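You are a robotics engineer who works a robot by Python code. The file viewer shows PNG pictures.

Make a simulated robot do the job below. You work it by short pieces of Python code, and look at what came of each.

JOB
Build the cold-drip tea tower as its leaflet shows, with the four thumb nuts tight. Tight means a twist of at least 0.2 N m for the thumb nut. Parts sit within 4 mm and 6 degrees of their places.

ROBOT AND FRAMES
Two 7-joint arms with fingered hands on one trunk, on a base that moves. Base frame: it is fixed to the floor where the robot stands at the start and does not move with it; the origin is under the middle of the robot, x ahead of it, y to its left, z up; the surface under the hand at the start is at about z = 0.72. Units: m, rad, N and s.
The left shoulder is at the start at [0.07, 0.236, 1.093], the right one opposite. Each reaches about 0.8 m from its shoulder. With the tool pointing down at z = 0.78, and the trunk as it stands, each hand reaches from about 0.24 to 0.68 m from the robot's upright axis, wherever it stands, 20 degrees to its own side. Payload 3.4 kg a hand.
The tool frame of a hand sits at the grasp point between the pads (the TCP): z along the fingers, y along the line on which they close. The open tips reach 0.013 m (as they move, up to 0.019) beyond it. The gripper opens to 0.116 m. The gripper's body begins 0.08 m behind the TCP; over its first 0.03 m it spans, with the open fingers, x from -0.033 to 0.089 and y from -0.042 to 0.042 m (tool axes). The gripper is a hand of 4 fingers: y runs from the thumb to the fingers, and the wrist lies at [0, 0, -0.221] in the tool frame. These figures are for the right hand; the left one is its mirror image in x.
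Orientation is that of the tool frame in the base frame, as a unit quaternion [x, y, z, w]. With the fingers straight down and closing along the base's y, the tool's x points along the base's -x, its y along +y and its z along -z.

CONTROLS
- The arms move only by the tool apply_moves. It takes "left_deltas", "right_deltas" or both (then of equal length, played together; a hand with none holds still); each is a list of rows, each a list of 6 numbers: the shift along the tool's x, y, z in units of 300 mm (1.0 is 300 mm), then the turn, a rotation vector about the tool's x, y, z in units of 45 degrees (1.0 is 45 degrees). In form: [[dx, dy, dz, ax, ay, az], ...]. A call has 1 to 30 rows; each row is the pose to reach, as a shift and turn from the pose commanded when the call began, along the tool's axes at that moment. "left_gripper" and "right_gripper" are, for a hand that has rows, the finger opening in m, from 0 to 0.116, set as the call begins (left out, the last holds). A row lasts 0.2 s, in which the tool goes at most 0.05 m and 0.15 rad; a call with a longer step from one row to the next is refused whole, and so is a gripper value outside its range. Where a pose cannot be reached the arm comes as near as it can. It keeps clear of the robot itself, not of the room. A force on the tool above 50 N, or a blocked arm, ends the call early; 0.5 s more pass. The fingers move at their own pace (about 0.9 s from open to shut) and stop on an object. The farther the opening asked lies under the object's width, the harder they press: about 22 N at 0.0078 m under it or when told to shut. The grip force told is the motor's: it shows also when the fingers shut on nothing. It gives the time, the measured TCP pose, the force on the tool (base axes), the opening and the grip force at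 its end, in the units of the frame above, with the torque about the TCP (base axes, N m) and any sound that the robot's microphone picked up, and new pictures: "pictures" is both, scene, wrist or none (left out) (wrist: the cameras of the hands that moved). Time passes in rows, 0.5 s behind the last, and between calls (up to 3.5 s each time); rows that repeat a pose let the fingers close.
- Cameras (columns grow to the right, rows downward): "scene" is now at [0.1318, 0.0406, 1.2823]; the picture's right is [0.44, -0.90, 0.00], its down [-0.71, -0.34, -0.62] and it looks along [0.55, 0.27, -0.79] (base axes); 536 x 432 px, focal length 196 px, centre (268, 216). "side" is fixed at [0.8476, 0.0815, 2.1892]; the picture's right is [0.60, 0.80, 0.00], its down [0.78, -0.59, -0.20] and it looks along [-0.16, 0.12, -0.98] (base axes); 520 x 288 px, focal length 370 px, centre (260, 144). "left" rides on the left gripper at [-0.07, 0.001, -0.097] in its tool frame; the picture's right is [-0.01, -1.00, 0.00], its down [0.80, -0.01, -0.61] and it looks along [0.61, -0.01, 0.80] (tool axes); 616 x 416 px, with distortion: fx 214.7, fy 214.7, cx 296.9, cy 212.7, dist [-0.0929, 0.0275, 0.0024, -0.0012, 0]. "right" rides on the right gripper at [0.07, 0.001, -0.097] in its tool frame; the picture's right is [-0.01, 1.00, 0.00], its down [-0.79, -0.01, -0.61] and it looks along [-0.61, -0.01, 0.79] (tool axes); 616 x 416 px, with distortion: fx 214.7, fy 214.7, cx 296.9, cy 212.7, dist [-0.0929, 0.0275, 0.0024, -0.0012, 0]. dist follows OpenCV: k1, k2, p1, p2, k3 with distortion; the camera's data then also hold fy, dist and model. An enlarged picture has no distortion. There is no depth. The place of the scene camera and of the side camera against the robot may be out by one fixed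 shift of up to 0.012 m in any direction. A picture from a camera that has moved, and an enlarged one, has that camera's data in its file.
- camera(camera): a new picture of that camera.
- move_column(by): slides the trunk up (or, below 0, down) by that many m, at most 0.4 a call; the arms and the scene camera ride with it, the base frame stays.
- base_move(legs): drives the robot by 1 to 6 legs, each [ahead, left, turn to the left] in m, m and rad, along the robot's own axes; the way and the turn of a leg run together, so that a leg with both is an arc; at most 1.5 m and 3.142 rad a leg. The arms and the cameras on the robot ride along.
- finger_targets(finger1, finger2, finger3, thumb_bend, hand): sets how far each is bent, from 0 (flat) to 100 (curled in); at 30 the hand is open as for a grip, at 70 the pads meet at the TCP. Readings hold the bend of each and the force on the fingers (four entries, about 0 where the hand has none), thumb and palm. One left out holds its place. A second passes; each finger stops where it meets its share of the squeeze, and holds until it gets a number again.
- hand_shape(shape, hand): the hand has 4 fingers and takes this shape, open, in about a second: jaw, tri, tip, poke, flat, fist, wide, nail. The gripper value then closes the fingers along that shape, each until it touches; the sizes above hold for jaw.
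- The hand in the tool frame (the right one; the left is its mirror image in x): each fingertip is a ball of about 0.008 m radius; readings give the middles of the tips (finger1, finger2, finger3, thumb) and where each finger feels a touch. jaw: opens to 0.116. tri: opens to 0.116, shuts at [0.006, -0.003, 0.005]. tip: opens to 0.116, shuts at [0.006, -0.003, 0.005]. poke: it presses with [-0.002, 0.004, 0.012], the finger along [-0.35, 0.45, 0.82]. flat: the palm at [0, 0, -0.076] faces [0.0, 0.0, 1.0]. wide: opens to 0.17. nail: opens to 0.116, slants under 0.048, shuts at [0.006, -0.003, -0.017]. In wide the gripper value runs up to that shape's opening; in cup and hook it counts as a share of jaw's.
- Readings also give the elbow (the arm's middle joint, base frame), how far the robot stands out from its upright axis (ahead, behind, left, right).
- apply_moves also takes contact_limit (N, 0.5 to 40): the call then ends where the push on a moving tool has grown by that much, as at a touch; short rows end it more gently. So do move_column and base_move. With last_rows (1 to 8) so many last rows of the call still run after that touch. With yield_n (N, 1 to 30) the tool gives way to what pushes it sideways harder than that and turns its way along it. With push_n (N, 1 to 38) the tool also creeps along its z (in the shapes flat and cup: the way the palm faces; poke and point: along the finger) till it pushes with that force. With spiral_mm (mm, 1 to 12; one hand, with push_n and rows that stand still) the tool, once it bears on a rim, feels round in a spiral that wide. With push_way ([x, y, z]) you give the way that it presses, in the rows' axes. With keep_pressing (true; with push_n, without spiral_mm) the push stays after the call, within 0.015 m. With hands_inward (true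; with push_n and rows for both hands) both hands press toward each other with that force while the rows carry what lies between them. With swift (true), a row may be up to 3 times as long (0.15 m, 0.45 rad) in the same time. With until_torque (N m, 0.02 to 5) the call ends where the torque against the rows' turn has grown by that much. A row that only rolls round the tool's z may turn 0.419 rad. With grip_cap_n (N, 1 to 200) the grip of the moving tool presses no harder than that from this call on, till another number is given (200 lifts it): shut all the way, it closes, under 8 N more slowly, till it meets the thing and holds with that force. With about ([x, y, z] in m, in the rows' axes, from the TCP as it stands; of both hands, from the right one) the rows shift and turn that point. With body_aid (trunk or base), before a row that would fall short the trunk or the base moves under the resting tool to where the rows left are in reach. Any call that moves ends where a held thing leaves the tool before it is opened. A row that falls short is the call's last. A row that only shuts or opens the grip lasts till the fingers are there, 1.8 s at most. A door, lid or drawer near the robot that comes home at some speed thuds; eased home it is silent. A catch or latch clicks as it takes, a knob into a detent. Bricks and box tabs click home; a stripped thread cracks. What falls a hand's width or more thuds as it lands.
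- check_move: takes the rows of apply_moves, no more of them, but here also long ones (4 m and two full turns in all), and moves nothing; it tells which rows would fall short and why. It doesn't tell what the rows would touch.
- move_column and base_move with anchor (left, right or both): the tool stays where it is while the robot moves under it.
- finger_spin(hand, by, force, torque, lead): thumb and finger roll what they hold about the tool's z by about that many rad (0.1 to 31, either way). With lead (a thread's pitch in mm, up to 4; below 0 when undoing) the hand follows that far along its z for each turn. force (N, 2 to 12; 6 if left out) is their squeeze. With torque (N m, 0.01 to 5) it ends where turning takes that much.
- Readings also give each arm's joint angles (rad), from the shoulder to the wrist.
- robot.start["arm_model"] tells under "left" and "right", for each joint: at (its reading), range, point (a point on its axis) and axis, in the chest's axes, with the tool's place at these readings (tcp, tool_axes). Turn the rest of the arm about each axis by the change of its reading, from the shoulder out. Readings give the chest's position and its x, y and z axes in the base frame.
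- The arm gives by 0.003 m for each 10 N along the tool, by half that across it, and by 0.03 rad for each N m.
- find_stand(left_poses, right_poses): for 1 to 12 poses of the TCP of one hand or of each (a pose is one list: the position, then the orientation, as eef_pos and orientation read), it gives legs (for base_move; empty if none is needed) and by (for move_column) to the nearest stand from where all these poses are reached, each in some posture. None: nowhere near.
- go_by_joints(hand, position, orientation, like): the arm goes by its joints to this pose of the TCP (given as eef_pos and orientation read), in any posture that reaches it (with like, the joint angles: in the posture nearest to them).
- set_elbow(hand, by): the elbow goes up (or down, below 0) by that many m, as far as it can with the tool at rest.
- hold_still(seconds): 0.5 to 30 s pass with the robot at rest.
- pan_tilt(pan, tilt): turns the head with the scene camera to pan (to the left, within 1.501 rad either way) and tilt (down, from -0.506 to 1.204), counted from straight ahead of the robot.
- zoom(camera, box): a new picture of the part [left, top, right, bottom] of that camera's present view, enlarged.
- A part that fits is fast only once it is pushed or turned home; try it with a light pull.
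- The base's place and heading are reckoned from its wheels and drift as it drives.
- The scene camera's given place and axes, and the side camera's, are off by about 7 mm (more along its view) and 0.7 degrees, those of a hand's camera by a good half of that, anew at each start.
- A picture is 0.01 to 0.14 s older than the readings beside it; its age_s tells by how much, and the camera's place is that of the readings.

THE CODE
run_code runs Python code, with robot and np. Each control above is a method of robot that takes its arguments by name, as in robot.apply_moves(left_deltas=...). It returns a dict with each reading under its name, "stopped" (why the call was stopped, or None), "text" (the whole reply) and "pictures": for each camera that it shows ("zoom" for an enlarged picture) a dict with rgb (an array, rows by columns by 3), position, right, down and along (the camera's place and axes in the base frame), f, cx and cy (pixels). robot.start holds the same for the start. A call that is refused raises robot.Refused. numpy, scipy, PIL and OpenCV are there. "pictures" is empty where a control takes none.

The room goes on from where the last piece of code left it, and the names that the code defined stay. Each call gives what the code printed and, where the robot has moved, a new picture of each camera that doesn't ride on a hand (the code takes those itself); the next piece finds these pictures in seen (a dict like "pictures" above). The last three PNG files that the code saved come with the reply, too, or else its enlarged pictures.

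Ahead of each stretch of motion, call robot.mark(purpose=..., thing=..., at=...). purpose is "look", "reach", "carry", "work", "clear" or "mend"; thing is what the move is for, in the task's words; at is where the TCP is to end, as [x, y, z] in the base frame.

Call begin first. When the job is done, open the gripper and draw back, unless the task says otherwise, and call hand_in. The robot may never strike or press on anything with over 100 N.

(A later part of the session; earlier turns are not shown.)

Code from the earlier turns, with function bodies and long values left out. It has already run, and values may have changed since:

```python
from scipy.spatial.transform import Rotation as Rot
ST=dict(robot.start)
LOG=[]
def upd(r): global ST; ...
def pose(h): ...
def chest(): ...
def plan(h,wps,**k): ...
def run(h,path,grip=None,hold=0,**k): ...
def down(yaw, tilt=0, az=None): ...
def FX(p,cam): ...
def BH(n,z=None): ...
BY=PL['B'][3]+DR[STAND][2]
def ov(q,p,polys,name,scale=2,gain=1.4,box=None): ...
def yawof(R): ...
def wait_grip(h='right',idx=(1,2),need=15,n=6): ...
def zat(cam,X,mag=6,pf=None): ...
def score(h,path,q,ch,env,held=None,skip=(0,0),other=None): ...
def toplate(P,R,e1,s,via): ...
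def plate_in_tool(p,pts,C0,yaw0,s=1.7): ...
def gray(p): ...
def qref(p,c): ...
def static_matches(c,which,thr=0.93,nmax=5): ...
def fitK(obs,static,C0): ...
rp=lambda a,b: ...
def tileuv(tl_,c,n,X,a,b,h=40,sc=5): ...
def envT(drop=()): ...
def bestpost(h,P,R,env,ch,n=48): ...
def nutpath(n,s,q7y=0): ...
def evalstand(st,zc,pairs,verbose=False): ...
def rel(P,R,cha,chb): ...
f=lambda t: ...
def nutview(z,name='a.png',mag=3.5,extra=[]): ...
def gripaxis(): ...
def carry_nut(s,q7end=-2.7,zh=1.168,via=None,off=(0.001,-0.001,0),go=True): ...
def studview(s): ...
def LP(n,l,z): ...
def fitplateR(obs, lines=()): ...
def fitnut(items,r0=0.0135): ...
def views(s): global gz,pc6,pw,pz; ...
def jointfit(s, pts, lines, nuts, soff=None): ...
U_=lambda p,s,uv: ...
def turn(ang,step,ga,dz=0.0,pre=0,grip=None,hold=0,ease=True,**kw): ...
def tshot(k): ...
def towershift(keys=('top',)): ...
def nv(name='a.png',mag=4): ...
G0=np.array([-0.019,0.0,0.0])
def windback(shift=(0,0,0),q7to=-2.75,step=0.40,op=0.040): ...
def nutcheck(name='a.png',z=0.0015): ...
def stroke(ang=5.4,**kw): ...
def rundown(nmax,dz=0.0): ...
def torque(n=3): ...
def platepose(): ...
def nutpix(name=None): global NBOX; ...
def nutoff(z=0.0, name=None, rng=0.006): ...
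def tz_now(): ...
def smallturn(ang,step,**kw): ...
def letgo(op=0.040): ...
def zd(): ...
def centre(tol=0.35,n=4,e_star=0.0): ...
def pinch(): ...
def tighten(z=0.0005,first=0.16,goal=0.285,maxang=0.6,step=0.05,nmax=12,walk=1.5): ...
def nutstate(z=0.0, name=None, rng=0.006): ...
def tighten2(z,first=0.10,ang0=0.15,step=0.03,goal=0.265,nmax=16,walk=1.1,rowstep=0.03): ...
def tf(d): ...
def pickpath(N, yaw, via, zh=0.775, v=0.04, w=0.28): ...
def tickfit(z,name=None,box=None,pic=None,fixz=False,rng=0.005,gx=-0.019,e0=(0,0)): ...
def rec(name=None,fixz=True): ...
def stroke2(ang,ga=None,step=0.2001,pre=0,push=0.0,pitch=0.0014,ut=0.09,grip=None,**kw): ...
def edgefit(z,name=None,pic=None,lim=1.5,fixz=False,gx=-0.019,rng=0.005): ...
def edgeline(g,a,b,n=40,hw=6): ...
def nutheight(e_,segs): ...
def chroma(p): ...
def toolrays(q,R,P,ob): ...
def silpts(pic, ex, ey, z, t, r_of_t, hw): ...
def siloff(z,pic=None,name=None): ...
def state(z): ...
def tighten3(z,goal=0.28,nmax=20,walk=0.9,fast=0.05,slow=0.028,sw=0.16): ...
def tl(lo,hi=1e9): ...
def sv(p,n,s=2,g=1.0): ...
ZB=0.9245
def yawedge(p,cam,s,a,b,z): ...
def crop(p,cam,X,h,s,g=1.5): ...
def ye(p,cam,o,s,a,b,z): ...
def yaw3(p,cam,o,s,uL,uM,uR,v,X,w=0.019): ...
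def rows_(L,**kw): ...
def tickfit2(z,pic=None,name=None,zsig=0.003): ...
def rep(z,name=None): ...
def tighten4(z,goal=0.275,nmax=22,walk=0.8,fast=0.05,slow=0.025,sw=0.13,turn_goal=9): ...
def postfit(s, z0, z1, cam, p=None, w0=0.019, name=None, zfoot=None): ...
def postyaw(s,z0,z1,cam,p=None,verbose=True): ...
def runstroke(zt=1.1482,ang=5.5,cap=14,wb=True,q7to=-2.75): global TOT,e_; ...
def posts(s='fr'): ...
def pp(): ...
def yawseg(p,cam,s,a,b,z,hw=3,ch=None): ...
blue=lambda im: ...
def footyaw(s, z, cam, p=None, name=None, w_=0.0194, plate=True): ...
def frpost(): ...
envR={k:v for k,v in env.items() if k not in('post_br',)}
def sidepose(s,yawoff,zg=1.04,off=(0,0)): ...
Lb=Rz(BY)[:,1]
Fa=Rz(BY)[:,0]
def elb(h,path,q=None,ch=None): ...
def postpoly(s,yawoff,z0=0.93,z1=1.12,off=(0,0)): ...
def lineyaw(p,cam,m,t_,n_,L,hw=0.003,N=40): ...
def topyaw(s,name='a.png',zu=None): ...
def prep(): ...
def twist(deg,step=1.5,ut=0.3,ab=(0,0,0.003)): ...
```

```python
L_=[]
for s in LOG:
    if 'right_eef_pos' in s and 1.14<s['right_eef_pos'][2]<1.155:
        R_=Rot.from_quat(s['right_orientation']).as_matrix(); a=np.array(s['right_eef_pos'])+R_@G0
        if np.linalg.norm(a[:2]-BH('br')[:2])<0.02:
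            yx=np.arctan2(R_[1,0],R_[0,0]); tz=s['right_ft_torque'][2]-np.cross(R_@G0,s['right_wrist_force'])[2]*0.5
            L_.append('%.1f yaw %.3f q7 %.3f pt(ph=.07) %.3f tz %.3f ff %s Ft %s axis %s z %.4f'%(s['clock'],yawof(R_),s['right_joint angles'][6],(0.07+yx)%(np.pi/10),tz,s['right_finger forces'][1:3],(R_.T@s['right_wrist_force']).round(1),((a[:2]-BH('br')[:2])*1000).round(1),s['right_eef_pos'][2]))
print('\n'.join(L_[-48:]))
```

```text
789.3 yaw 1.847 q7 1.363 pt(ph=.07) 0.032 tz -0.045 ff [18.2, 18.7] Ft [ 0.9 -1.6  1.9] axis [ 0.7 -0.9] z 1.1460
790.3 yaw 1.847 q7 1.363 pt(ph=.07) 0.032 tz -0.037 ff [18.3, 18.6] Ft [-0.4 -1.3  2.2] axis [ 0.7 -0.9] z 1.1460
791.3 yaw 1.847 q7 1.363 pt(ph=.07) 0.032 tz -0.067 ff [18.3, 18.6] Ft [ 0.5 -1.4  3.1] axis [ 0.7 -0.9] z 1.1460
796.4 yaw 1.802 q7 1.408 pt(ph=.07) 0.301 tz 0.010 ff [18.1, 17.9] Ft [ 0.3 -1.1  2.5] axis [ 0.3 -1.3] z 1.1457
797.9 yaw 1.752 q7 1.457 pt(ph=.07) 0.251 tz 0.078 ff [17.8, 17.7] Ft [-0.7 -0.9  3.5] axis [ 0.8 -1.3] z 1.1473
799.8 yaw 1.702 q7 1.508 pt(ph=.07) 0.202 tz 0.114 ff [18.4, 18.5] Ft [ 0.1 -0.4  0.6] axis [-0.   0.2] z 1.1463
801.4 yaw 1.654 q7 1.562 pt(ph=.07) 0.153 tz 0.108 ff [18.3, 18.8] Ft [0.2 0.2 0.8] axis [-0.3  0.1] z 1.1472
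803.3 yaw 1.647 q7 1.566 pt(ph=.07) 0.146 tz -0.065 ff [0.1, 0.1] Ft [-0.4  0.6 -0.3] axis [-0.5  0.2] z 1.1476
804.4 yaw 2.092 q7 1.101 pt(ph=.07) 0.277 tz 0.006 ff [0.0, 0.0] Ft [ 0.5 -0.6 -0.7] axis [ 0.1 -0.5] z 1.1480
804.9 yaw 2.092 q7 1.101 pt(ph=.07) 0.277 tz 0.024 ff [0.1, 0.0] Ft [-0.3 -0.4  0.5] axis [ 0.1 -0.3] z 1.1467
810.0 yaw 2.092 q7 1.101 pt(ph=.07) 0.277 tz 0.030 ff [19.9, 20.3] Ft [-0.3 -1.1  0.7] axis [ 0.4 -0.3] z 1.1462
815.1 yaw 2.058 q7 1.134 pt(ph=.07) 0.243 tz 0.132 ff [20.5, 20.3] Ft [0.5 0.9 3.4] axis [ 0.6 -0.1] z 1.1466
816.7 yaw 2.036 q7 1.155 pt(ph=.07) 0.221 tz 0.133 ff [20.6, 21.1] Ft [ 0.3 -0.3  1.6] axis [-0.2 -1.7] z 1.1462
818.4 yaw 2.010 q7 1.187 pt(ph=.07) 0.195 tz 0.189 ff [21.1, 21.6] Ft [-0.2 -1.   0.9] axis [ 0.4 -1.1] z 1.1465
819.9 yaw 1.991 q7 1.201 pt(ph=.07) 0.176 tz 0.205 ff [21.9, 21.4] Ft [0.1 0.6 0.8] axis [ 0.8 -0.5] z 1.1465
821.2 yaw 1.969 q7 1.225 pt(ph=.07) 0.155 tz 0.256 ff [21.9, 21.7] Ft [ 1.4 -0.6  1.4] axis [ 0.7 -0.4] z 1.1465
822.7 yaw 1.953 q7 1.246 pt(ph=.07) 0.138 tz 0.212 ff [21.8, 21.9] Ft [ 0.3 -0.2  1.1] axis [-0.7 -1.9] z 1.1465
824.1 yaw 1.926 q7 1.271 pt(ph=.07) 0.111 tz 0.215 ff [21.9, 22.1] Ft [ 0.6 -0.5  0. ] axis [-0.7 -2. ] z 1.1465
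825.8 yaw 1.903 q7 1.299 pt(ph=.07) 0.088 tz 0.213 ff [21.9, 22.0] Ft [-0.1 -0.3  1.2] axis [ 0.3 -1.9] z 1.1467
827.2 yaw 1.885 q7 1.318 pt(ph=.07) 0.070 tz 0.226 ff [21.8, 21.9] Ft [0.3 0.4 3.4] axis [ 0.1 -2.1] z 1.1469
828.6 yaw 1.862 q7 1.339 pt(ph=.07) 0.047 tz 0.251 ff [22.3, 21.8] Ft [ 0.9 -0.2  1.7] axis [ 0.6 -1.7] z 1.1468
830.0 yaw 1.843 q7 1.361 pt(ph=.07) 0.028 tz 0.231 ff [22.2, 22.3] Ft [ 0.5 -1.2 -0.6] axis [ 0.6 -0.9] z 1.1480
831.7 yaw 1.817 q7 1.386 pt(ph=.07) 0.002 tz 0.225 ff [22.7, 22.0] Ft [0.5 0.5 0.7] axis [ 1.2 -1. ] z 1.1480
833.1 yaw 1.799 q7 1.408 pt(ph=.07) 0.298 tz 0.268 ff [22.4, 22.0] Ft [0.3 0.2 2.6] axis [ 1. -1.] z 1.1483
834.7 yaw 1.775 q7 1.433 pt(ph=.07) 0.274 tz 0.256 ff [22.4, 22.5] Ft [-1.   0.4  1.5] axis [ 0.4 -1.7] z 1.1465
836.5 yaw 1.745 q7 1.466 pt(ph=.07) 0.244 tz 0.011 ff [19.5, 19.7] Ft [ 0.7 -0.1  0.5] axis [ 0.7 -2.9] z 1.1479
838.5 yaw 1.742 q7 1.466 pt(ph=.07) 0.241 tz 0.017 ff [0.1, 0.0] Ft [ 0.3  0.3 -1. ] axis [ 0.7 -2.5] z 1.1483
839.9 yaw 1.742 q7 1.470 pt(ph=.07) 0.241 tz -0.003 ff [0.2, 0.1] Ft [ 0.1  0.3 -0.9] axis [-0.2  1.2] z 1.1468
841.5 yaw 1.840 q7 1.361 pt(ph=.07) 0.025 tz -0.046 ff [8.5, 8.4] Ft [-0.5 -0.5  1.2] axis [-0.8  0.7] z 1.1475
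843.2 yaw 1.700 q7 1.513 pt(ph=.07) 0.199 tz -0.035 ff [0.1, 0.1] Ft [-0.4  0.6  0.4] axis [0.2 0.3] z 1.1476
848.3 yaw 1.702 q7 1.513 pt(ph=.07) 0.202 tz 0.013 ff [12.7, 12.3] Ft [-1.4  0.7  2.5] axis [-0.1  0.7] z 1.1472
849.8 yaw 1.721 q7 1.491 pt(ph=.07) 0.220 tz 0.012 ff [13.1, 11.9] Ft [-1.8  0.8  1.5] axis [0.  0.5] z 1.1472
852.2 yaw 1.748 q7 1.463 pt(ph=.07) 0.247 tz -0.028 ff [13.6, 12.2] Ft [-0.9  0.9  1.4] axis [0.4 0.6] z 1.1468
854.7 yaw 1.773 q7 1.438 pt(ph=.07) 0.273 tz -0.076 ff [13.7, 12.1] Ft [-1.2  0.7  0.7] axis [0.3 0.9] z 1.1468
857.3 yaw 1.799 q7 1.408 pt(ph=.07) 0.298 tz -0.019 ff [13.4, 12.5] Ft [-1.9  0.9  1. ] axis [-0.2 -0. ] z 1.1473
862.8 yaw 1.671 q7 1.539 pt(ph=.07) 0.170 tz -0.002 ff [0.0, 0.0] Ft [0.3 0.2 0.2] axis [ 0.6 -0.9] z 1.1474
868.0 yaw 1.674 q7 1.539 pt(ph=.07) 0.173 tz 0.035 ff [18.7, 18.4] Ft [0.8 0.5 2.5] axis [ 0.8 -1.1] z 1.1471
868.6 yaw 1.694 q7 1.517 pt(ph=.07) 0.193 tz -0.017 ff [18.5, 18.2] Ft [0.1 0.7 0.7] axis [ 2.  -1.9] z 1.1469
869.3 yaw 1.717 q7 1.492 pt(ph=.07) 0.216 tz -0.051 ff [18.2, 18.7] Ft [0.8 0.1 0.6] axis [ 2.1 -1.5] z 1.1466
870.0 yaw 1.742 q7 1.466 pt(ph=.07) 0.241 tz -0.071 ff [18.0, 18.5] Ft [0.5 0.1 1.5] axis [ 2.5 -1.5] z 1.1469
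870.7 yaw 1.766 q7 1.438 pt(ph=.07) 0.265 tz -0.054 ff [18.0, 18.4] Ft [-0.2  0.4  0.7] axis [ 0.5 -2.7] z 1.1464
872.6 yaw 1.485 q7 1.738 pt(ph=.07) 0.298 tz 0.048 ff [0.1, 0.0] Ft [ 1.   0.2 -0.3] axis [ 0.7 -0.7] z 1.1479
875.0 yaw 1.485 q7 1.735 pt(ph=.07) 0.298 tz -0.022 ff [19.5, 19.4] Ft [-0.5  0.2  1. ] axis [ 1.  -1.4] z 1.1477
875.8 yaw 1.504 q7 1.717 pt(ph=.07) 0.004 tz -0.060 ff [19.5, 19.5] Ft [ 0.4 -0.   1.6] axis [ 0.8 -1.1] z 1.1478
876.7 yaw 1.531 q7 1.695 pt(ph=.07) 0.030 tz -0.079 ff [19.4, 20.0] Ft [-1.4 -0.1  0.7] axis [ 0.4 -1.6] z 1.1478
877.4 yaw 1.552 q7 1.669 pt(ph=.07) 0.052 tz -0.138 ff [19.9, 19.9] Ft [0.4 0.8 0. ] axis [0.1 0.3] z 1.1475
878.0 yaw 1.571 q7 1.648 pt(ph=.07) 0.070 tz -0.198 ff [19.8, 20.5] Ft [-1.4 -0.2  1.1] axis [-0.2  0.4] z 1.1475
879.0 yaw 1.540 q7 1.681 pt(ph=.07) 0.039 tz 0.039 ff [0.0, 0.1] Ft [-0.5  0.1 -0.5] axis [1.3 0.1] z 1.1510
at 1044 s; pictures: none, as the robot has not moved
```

```python
P,R=pose('right'); Rn=down(1.485); Pn=BH('br',1.1478)+[0.001,-0.0012,0]-Rn@G0
Zs=R[:,2]
wp=[(P-Zs*0.035,R),(P-Zs*0.062+[0,0,0.03],down(BY+np.pi/2-0.16,1.25,BY+np.pi/2-0.11)),(P-Zs*0.068+[0,0,0.11],down(BY+np.pi/2-0.3,0.6,BY+np.pi/2-0.1)),(Pn+[0,0,0.04]-Lb*0.025,down(1.56,0.12,BY+np.pi/2)),(Pn+[0,0,0.03],Rn),(Pn+[0,0,0.012],Rn),(Pn,Rn)]
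path=[(P,R)]+plan('right',wp); print(len(path),score('right',path,ST['right_joint angles'],chest(),envR,skip=(3,3))); elb('right',path)
```

```text
17 ({'arm': 0.04, 'hand': 0.05, 'mar': 0.138, 'self': 0.154, 'err': 0.0}, array([ 1.3877,  1.0267, -1.1753,  1.7349, -1.6271,  1.8208,  1.748 ]))
[0.535 0.089 1.04 ] [ 0.91  1.28 -1.66  1.45  0.48  1.   -0.91] E [ 0.35 -0.27  1.25] clr 0.101 rightwall
[0.534 0.065 1.04 ] [ 0.89  1.32 -1.67  1.44  0.47  1.06 -0.9 ] E [ 0.34 -0.28  1.25] clr 0.093 rightwall
[0.533 0.042 1.044] [ 0.94  1.42 -1.68  1.5   0.38  1.01 -0.81] E [ 0.33 -0.29  1.27] clr 0.077 rightwall
[0.533 0.031 1.058] [ 1.01  1.53 -1.66  1.61  0.2   0.9  -0.62] E [ 0.32 -0.31  1.29] clr 0.060 rightwall
[0.533 0.026 1.073] [ 1.06  1.61 -1.6   1.71 -0.04  0.81 -0.36] E [ 0.3  -0.32  1.31] clr 0.049 rightwall
[0.533 0.024 1.088] [ 1.09  1.67 -1.52  1.79 -0.3   0.76 -0.05] E [ 0.29 -0.33  1.31] clr 0.043 rightwall
[0.533 0.023 1.105] [ 1.1   1.69 -1.41  1.85 -0.57  0.78  0.27] E [ 0.29 -0.33  1.32] clr 0.040 rightwall
[0.533 0.021 1.121] [ 1.11  1.69 -1.3   1.89 -0.81  0.86  0.57] E [ 0.29 -0.33  1.32] clr 0.040 rightwall
[0.533 0.021 1.137] [ 1.14  1.66 -1.2   1.9  -0.99  0.99  0.81] E [ 0.3  -0.32  1.32] clr 0.044 rightwall
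[0.533 0.021 1.15 ] [ 1.18  1.6  -1.13  1.9  -1.14  1.16  1.  ] E [ 0.31 -0.31  1.32] clr 0.053 rightwall
[0.532 0.022 1.162] [ 1.22  1.52 -1.08  1.89 -1.26  1.31  1.18] E [ 0.32 -0.3   1.31] clr 0.065 rightwall
[0.531 0.028 1.173] [ 1.28  1.42 -1.06  1.87 -1.36  1.48  1.34] E [ 0.34 -0.29  1.31] clr 0.083 rightwall
[0.53  0.036 1.183] [ 1.34  1.3  -1.06  1.84 -1.43  1.64  1.47] E [ 0.36 -0.26  1.31] clr 0.107 rightwall
[0.528 0.046 1.188] [ 1.4   1.18 -1.08  1.78 -1.5   1.78  1.58] E [ 0.38 -0.23  1.31] clr 0.135 rightwall
[0.526 0.069 1.183] [ 1.44  1.04 -1.13  1.73 -1.57  1.87  1.71] E [ 0.4  -0.2   1.31] clr 0.169 rightwall
[0.526 0.073 1.161] [ 1.41  1.02 -1.16  1.72 -1.61  1.85  1.75] E [ 0.4  -0.19  1.3 ] clr 0.175 rightwall
[0.526 0.073 1.148] [ 1.39  1.03 -1.18  1.73 -1.63  1.82  1.75] E [ 0.4 -0.2  1.3] clr 0.171 post_br
at 1044 s; pictures: none, as the robot has not moved
```

```python
robot.mark(purpose='mend',thing='back-right thumb nut, to loosen it so the post can be squared',at=[float(v) for v in Pn])
path=[(P,R)]+plan('right',wp[:-2])+[(Pn+[0,0,0.02],Rn),(Pn+[0,0,0.009],Rn),(Pn+[0,0,0.002],Rn),(Pn,Rn)]
r=run('right',path,grip=0.040); print(r['stopped'],ST['right_wrist_force'],np.round(ST['right_joint angles'],2),yawof(pose('right')[1]))
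d=rep(0.002,name='a.png'); print(tf(tickfit(d['z'],fixz=True))); print(footyaw('br',ZB,'side'),footyaw('br',0.748,'side'),towershift(('top','base')))
```

```text
None [0.0, 0.3, 0.0] [ 1.42  1.04 -1.21  1.75 -1.61  1.81  1.75] 1.4929910467055285
t 1049.8 z 1.1480 q7 1.752 Ftool [-0.3  0.   0. ] tz 0.010 grip 0.1 ff [0.0, 0.0] touch [] tips [[-0.0186, 0.027, 0.0037], [-0.0188, -0.0282, 0.0049]] {'e': array([-0.49, -0.17]), 'z': 0.00139, 'n': 11, 'rms': 0.5, 'ph': 0.041, 'pt': -0.036} 
{'e': array([-0.44, -0.26]), 'z': 0.00139, 'n': 7, 'rms': 0.69, 'ph': 0.052, 'pt': -0.026}
[(-6.0, 0.044), (-8.3, 0.075)] [(-2.5, 0.036), (-0.9, 0.034)] {'base': [0.0, -0.0]}
at 1050 s; pictures: scene, side, a.png
```

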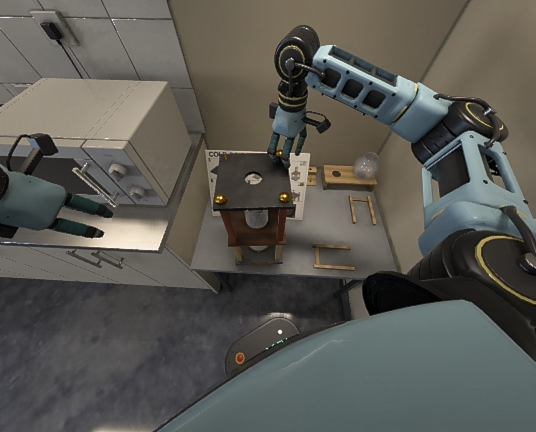

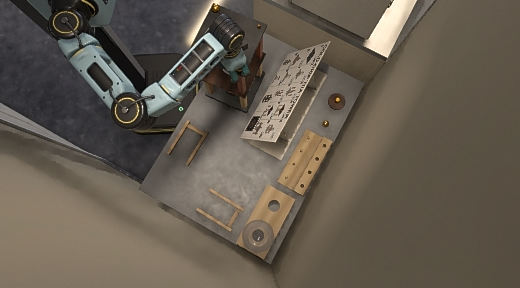

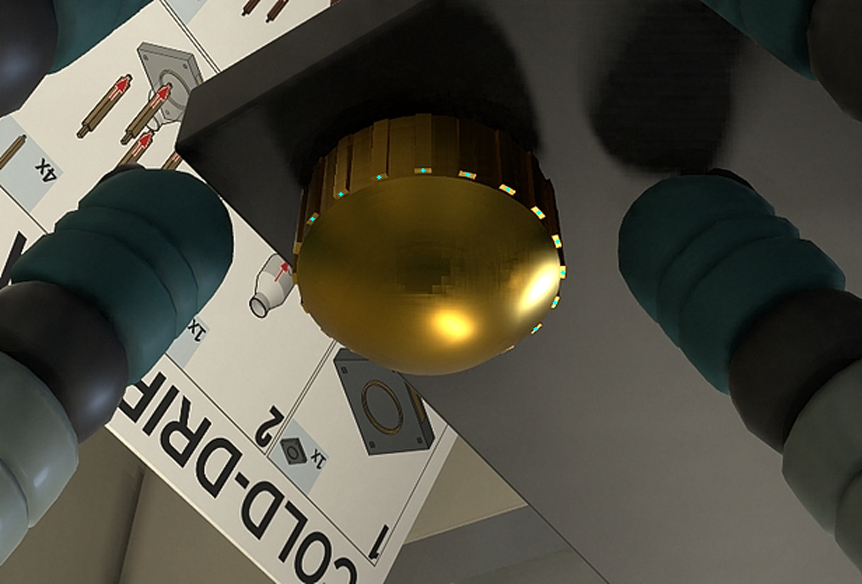

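```python
rows_([(-0.0012,0,0.0003,0)]); d=rep(0.0014); print(tf(tickfit(0.0012,fixz=True)))
```

```text
t 1050.3 z 1.1466 q7 1.752 Ftool [ 0.4 -0.3  0.5] tz -0.017 grip 0.0 ff [0.1, 0.0] touch [] tips [[-0.0186, 0.027, 0.0037], [-0.0188, -0.0282, 0.0049]] {'e': array([-0.06, -0.11]), 'z': 0.00089, 'n': 12, 'rms': 0.63, 'ph': 0.043, 'pt': -0.034} 
{'e': array([-0.27, -0.17]), 'z': 0.0012, 'n': 7, 'rms': 0.64, 'ph': 0.052, 'pt': -0.026}
at 1050 s; pictures: scene, side, 2007_zoom.png, 2008_zoom.png
```

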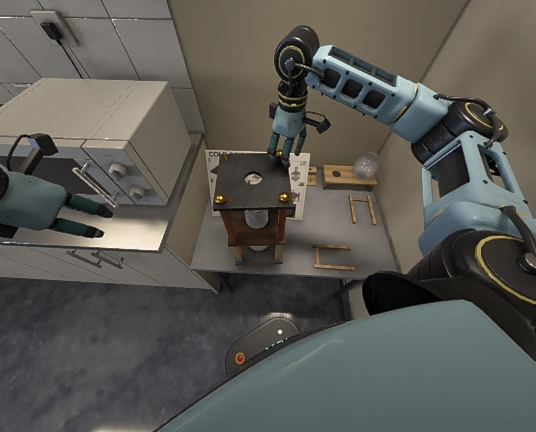

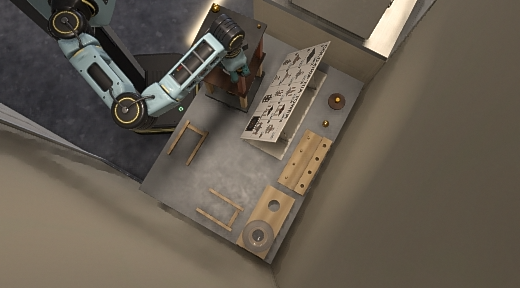

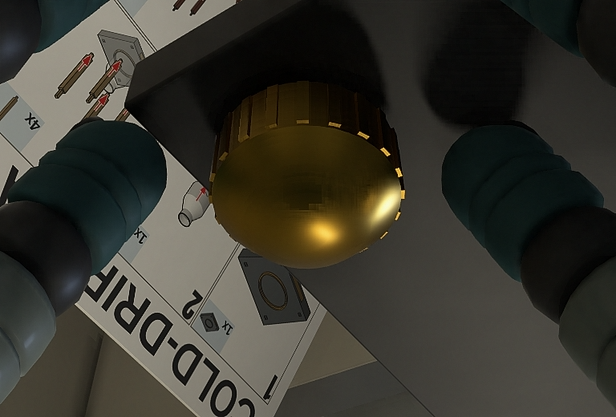

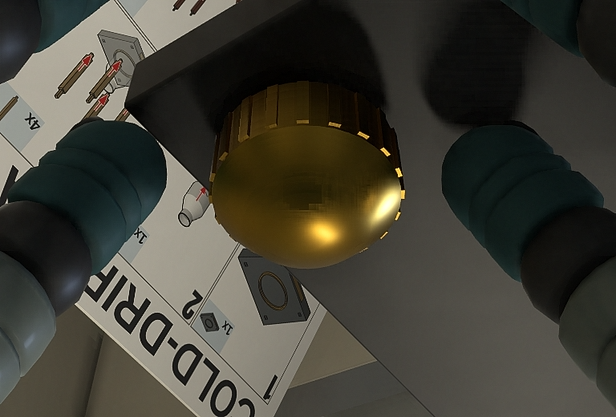

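```python
rows_([(-0.0007,0,0,0)]); print(tf(tickfit(0.0008,fixz=True)))
rows_([(0,0,0,0)],right_gripper=0.0,grip_cap_n=200); wait_grip(need=17,n=3); d=rep(0.0003,name='a.png'); print(tf(tickfit(0.0003,fixz=True)),siloff(0.0003))
```

```text
{'e': array([ 0.79, -0.02]), 'z': 0.0008, 'n': 7, 'rms': 0.46, 'ph': 0.044, 'pt': -0.034}
t 1055.9 z 1.1465 q7 1.751 Ftool [ 0.1 -0.1  0.7] tz 0.024 grip 21.9 ff [19.5, 19.6] touch [[-0.0189, 0.0139, 0.0047], [-0.0184, -0.0114, 0.0037]] tips [[-0.0194, 0.0188, 0.0037], [-0.0186, -0.0167, 0.0047]] {'e': array([0.95, 0.68]), 'z': 0.0003, 'n': 9, 'rms': 0.64, 'ph': 0.041, 'pt': -0.036} 
{'e': array([0.95, 0.66]), 'z': 0.0003, 'n': 7, 'rms': 0.52, 'ph': 0.044, 'pt': -0.034} (array([1.16, 0.77]), 0.69)
at 1058 s; pictures: scene, side, a.png
```

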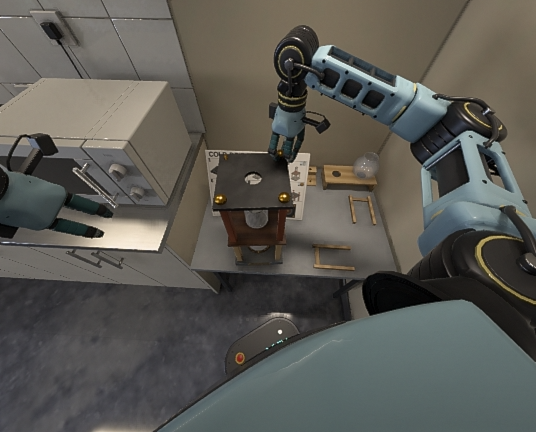

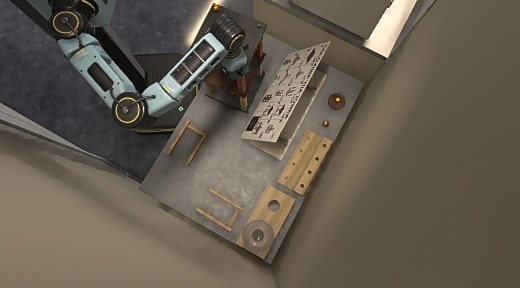

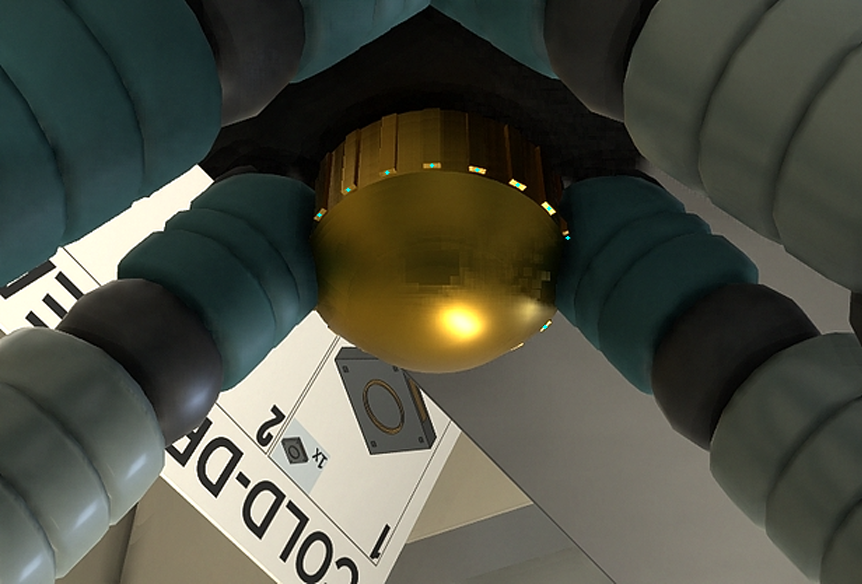

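```python
def loosen(z,nmax=10,walk=0.9,st=0.03,turn_goal=-0.15):
    d0=tickfit(z,fixz=True); e0=d0['e']; per=np.pi/10; pt=d0['pt']; ph=d0['ph']; slip=tot=0; why='n'; peak=0
    for i in range(nmax):
        s_=st(i) if callable(st) else st
        upd(robot.apply_moves(right_deltas=[[0,0,0,0,0,float(-s_*k/(np.pi/4))] for k in (0.5,1)],about=[float(v) for v in G0]))
        t=tz_now(); d=tickfit(z,fixz=True); e=d['e']
        if d['rms']<1.3: slip+=(d['pt']-pt+per/2)%per-per/2; tot+=(d['ph']-ph+per/2)%per-per/2; pt,ph=d['pt'],d['ph']
        else: e=siloff(z,d['pic'])[0]
        P,R=pose('right'); print('  yaw %.3f tz %.3f turned %.3f slip %.3f pt %.3f'%(yawof(R),t,tot,slip,pt%per),'e',e,d['rms'],'F',(R.T@ST['right_wrist_force']).round(1),'ff',ST['right_finger forces'][1:3],ST['stopped'] or '',ST.get('sound',''))
        if tot<turn_goal: why='goal'; break
        if abs(e[0]-e0[0])>walk: why='walk'; break
    return why,tot
print(loosen(0.0003,nmax=7,st=lambda i:0.05 if i<2 else 0.025))
```

```text
yaw 1.534 tz -0.055 turned -0.002 slip 0.038 pt 0.005 e [1.  0.6] 0.25 F [-0.4 -0.5  2.9] ff [19.6, 20.2]  
  yaw 1.579 tz -0.168 turned -0.012 slip 0.073 pt 0.040 e [0.96 0.61] 0.23 F [-1.4 -0.2  2.1] ff [20.3, 20.2]  
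  yaw 1.602 tz -0.158 turned -0.021 slip 0.087 pt 0.054 e [1.07 0.66] 0.38 F [-0.4 -0.2  1.2] ff [20.4, 20.6]  
  yaw 1.626 tz -0.211 turned -0.042 slip 0.090 pt 0.057 e [0.84 0.66] 0.23 F [-0.7  0.1  1.3] ff [20.6, 21.1]  
  yaw 1.651 tz -0.198 turned -0.065 slip 0.093 pt 0.060 e [0.78 0.61] 0.24 F [-0.6 -0.2  0.9] ff [20.5, 21.1]  
  yaw 1.676 tz -0.167 turned -0.093 slip 0.089 pt 0.056 e [0.9  0.64] 0.2 F [-1.3 -0.3  1.7] ff [20.6, 20.7]  
  yaw 1.700 tz -0.194 turned -0.117 slip 0.088 pt 0.055 e [0.88 0.66] 0.2 F [-1.5 -0.6  0.8] ff [20.6, 21.0]  
('n', -0.11715926535897933)
at 1072 s; pictures: scene, side, 2027_zoom.png, 2029_zoom.png, 2031_zoom.png
```

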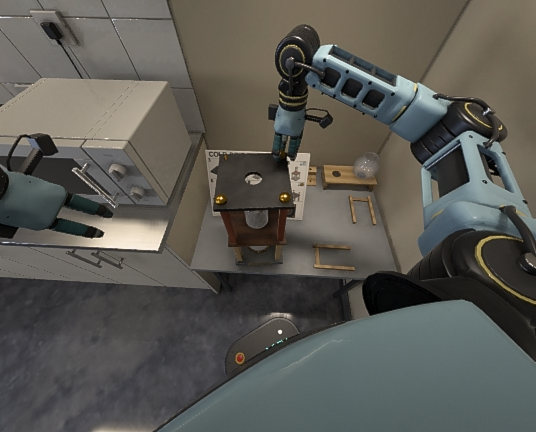

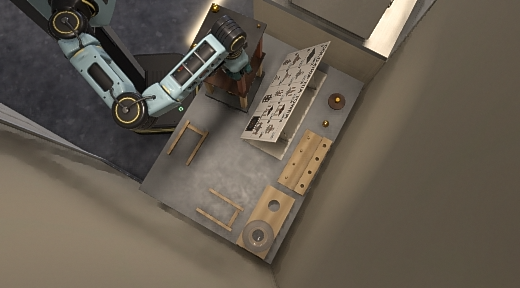

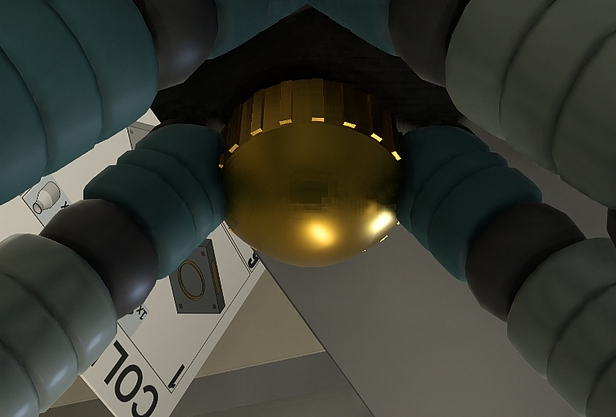

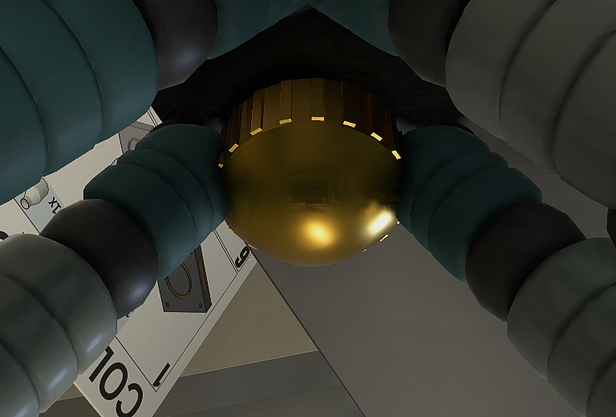

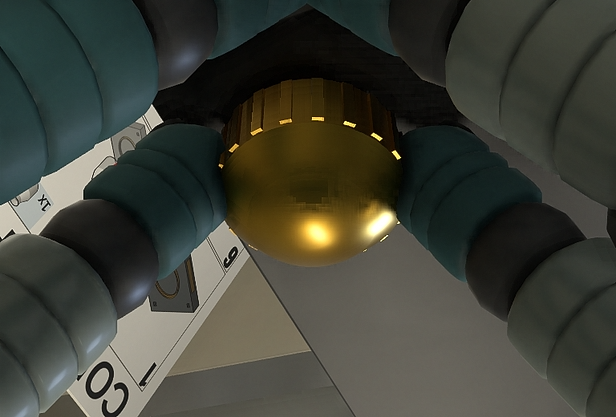

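```python
def brpost():
    out=[]
    for z,cam in ((ZB,'side'),(ZB,'right'),(0.748,'side')):
        try: out.append([v for v in footyaw('br',z,cam)])
        except Exception as e: out.append(None)
    return out
BRT=-0.117
for k in range(4):
    w_,t_=loosen(0.0003,nmax=1,st=0.12,turn_goal=-9); BRT+=t_; print(round(BRT,3),brpost())
    if w_=='walk': break
footyaw('br',ZB,'right',name='a.png'); footyaw('br',ZB,'side',name='b.png');
```

```text
yaw 1.825 tz -0.139 turned -0.135 slip -0.010 pt 0.045 e [0.87 0.59] 0.21 F [-0.5 -1.2  0.8] ff [20.3, 20.8]  
-0.252 [[(-7.2, 0.1), (-5.0, 0.112)], [(-6.1, 0.017), (2.4, 0.405)], [(-3.6, 0.076), (-3.6, 0.051)]]
  yaw 1.948 tz -0.085 turned -0.133 slip -0.010 pt 0.034 e [1.11 0.66] 0.36 F [-0.4 -0.5  1.8] ff [20.2, 20.2]  
-0.385 [[(-6.1, 0.098), (0.1, 0.143)], [(-4.6, 0.048)], [(-2.9, 0.047), (-0.4, 0.114)]]
  yaw 2.067 tz -0.104 turned -0.127 slip -0.008 pt 0.026 e [1.17 0.63] 0.34 F [ 0.2 -0.6  1.9] ff [19.9, 20.3]  
-0.512 [[(-6.1, 0.104), (-5.9, 0.044)], [(-6.1, 0.011)], [(-3.1, 0.047), (-4.6, 0.058)]]
  yaw 2.186 tz -0.099 turned -0.128 slip -0.009 pt 0.020 e [0.97 0.62] 0.46 F [ 0.4 -1.1  1.4] ff [19.7, 20.6]  
-0.64 [[(-5.6, 0.047), (-5.0, 0.066)], [(0.4, 0.03), (-5.9, 0.017)], [(-3.4, 0.042), (-3.1, 0.06)]]
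at 1109 s; pictures: scene, side, a.png, b.png
```

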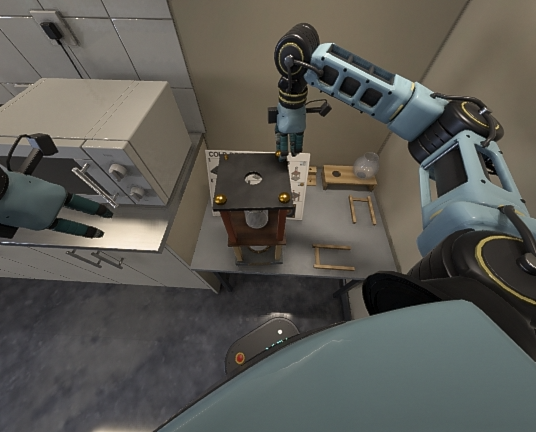

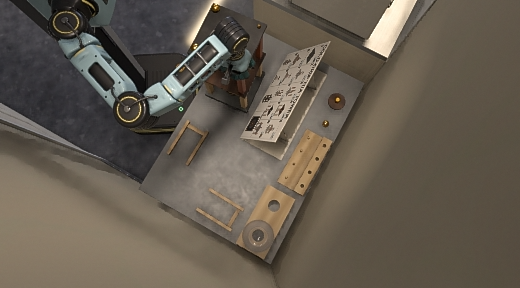

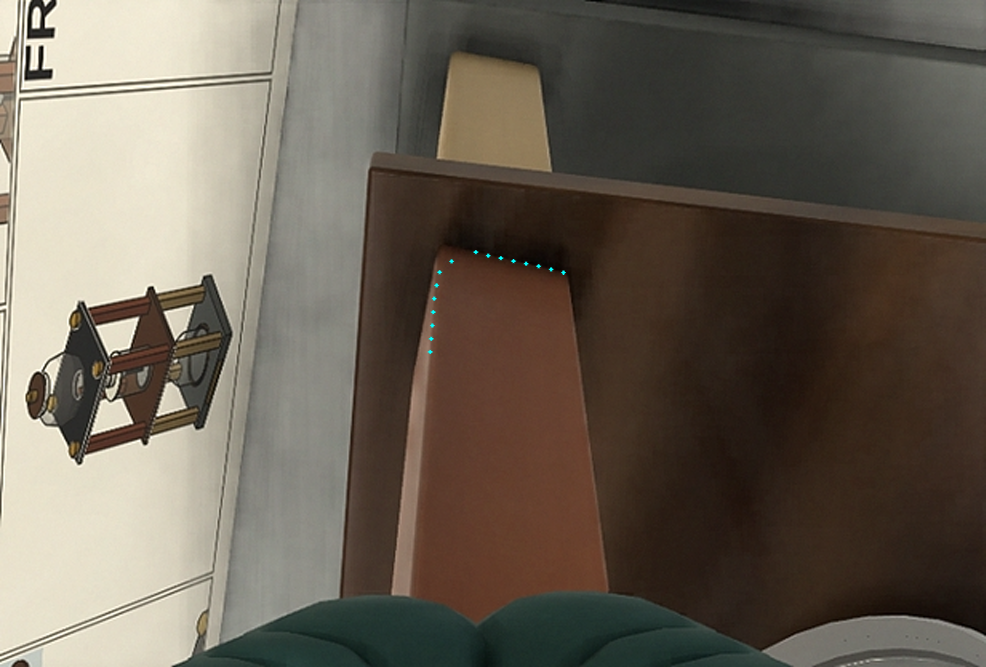

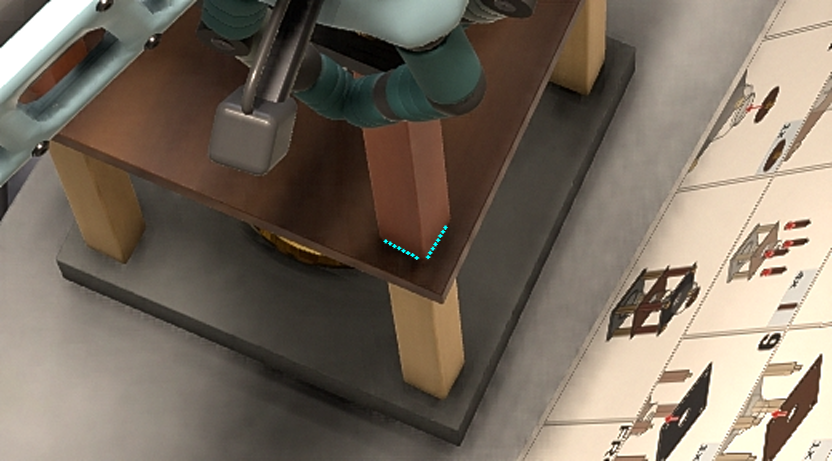

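```python
def footR(s,name=None):
    p=zat('right',BH(s,ZB)-Lb*0.01,6); a=lineyaw(p,'right',BH(s,ZB)-Lb*0.0097,Fa,-Lb,0.006,hw=0.004,N=30)
    if name: ov(FX(p,'right'),p,a[3],name,1.6,1.6)
    return a[:3]
print(footR('br'))
for k in range(4):
    w_,t_=loosen(0.0003,nmax=1,st=0.12,turn_goal=-9); BRT+=t_; f_=footR('br','a.png'); print(round(BRT,3),f_,brpost())
    if w_=='walk' or f_[0]>-1.5: break
```

```text
(-5.82, np.float64(2.0), 0.019)
  yaw 2.310 tz -0.067 turned -0.121 slip 0.004 pt 0.024 e [0.99 0.54] 0.92 F [ 0.6 -1.4  2.1] ff [19.7, 20.3]  
-0.761 (-5.4, np.float64(1.94), 0.024) [[(-5.9, 0.084), (-1.7, 0.152)], [(-6.3, 0.035), (-5.0, 0.037)], [(-2.4, 0.038), (-1.0, 0.049)]]
  yaw 2.435 tz -0.080 turned 0.000 slip 0.000 pt 0.023 e [0.97 0.62] 1.3 F [-0.4 -0.   1.2] ff [19.9, 19.9]  
-0.761 (-5.34, np.float64(2.32), 0.019) [[(-7.7, 0.053), (-4.8, 0.067)], [(-7.3, 0.037), (-5.5, 0.016)], [(-3.1, 0.04), (-2.3, 0.047)]]
  yaw 2.551 tz -0.089 turned 0.000 slip 0.000 pt 0.115 e [1.01 0.46] 1.89 F [-0.3 -0.1  0.7] ff [19.8, 19.9]  
-0.761 (-5.44, np.float64(3.51), 0.019) [[(-6.9, 0.093), (-3.3, 0.097)], [(-8.1, 0.05), (-5.5, 0.015)], [(-3.8, 0.036), (-1.9, 0.058)]]
at 1139 s; pictures: scene, side, a.png
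```

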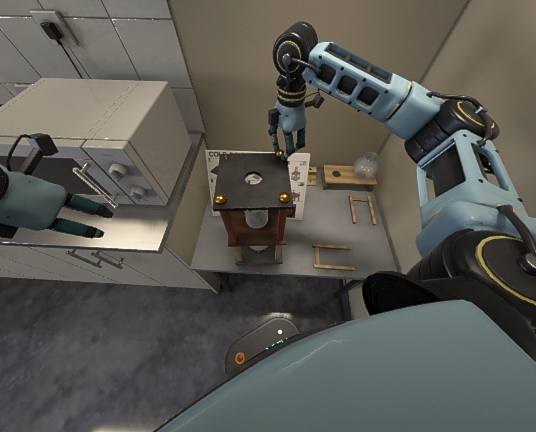

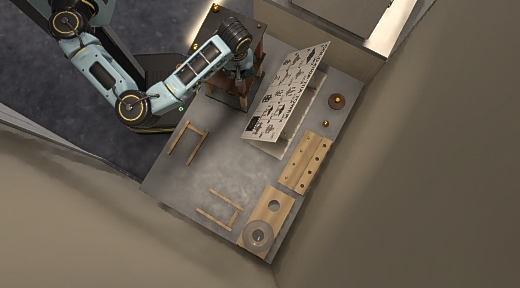

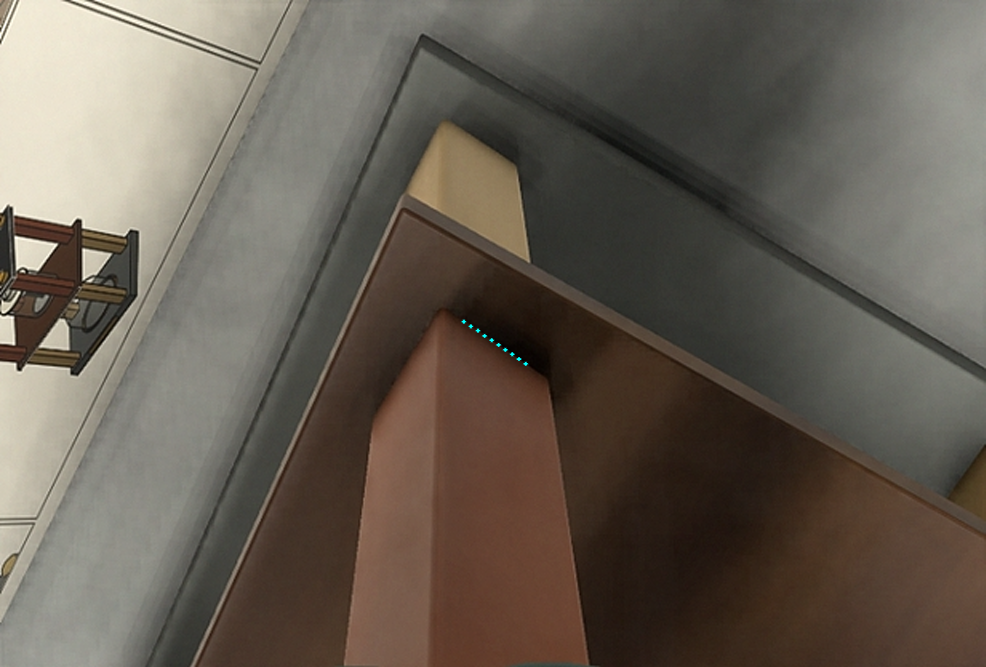

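```python
def ccw(a,dz=0.0,n=2):
    rows_([(0,0,dz*(k+1)/n,-a*(k+1)/n) for k in range(n)]); P,R=pose('right')
    print('yaw %.3f q7 %.2f tz %.3f'%(yawof(R),ST['right_joint angles'][6],tz_now()),'F',(R.T@ST['right_wrist_force']).round(1),siloff(0.0003)[0],ST['stopped'] or '',ST.get('sound',''))
for k in range(2):
    ccw(0.2,dz=-0.0003 if k==0 else -0.0001); f_=footR('br','a.png'); print(f_,brpost())
    if f_[0]>-1.5: break
```

```text
yaw 2.755 q7 0.42 tz -0.037 F [-0.5  0.7  3.1] [1.43 0.33]  
(-5.04, np.float64(1.89), 0.017) [[(-4.4, 0.046), (-4.6, 0.059)], [(-7.3, 0.041), (-5.2, 0.014)], [(-3.5, 0.041), (-2.5, 0.034)]]
yaw 2.953 q7 0.22 tz -0.038 F [-1.2  0.8  3.3] [1.54 0.44]  
(-0.43, np.float64(2.07), 0.018) [[(0.1, 0.066), (-0.6, 0.065)], [(-0.6, 0.075), (-0.2, 0.017)], [(-4.1, 0.052), (-2.0, 0.077)]]
at 1159 s; pictures: scene, side, a.png
```

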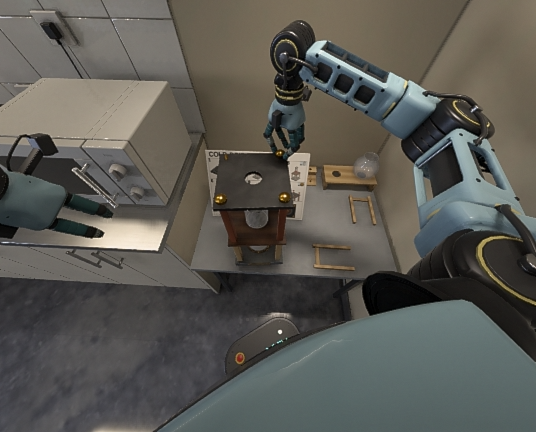

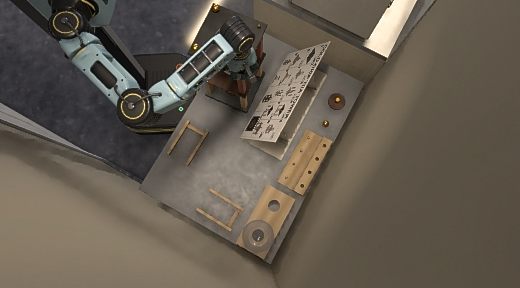

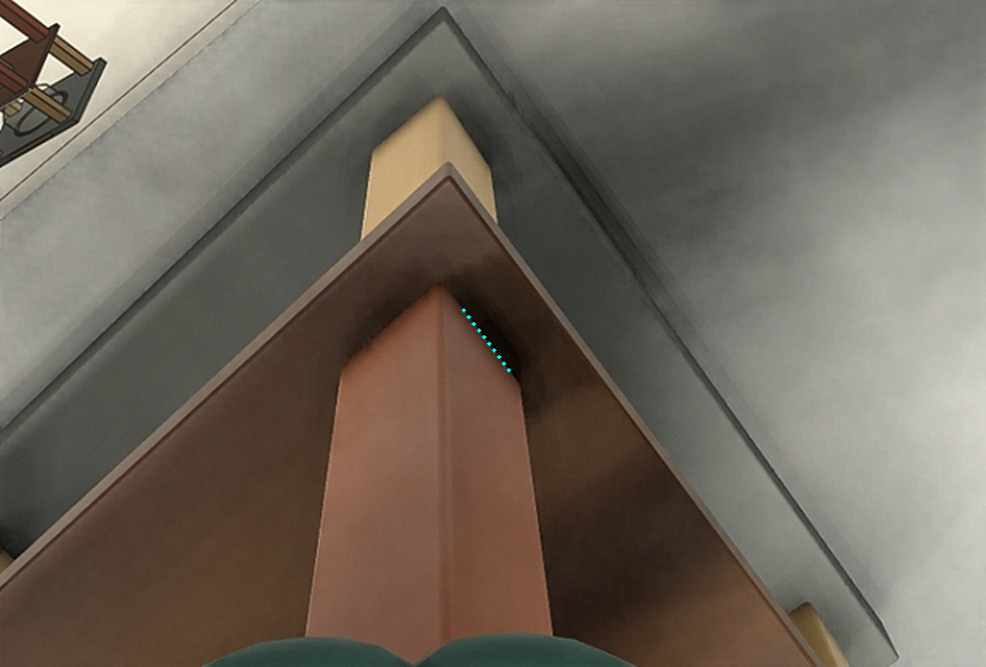

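```python
robot.mark(purpose='work',thing='back-right thumb nut, retighten',at=[float(v) for v in pose('right')[0]])
rows_([(0,0,0.0014,0),(0,0,0.0028,0)]); P,R=pose('right'); print(P[2],(R.T@ST['right_wrist_force']).round(1),ST['right_touch'],siloff(0.0003)[0],footR('br'))
```

```text
1.1474 [-0.6  0.5 -2.6] [None, [-0.0177, 0.0141, 0.0045], [-0.0185, -0.0121, 0.0036], None] [0.62 0.42] (-0.36, np.float64(1.57), 0.014)
at 1162 s; pictures: scene, side, 2132_zoom.png, 2134_zoom.png
```

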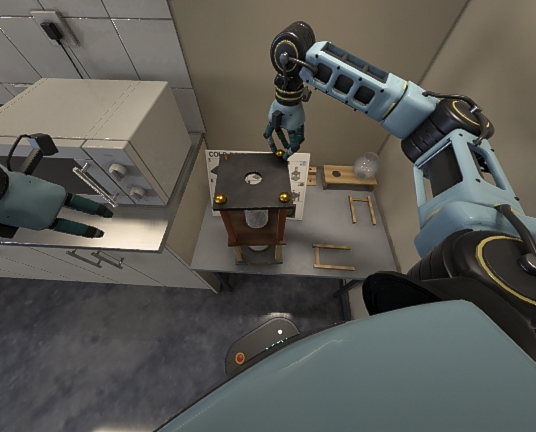

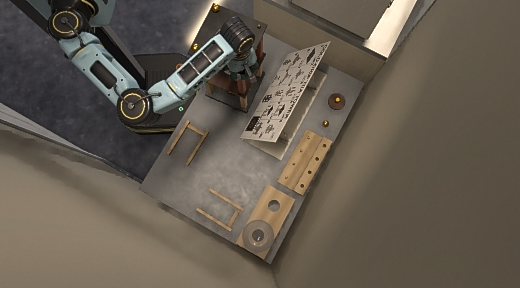

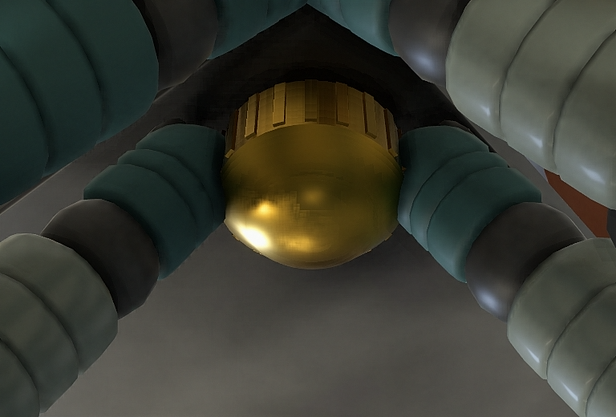

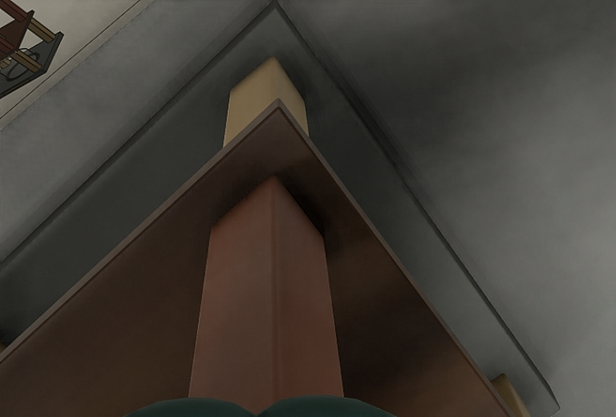

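```python
rows_([(0,0,0.0022,0)]); P,R=pose('right'); Fz=(R.T@ST['right_wrist_force'])[2]; print(P[2],Fz,siloff(0.0)[0])
if -9.5<Fz<-5.5:
    for k in range(4):
        ccw(-0.15,dz=0.00005); f_=footR('br','a.png'); print(f_)
        if f_[0]<-3: break
```

```text
1.1469 -6.001562637380204 [0.43 0.36]
yaw 2.808 q7 0.36 tz 0.020 F [ 0.3 -0.  -6. ] [0.12 0.21]  
(-0.63, np.float64(1.19), 0.014)
yaw 2.657 q7 0.52 tz 0.042 F [-0.5 -0.3 -5.4] [0.07 0.2 ]  
(-0.67, np.float64(2.1), 0.011)
yaw 2.509 q7 0.67 tz 0.075 F [ 0.8  0.5 -6.8] [-0.13  0.46]  
(-0.74, np.float64(2.52), 0.02)
yaw 2.359 q7 0.83 tz 0.060 F [ 1.4 -1.1 -6.3] [-0.18  0.77]  
(-0.07, np.float64(1.91), 0.018)
at 1178 s; pictures: scene, side, a.png
```

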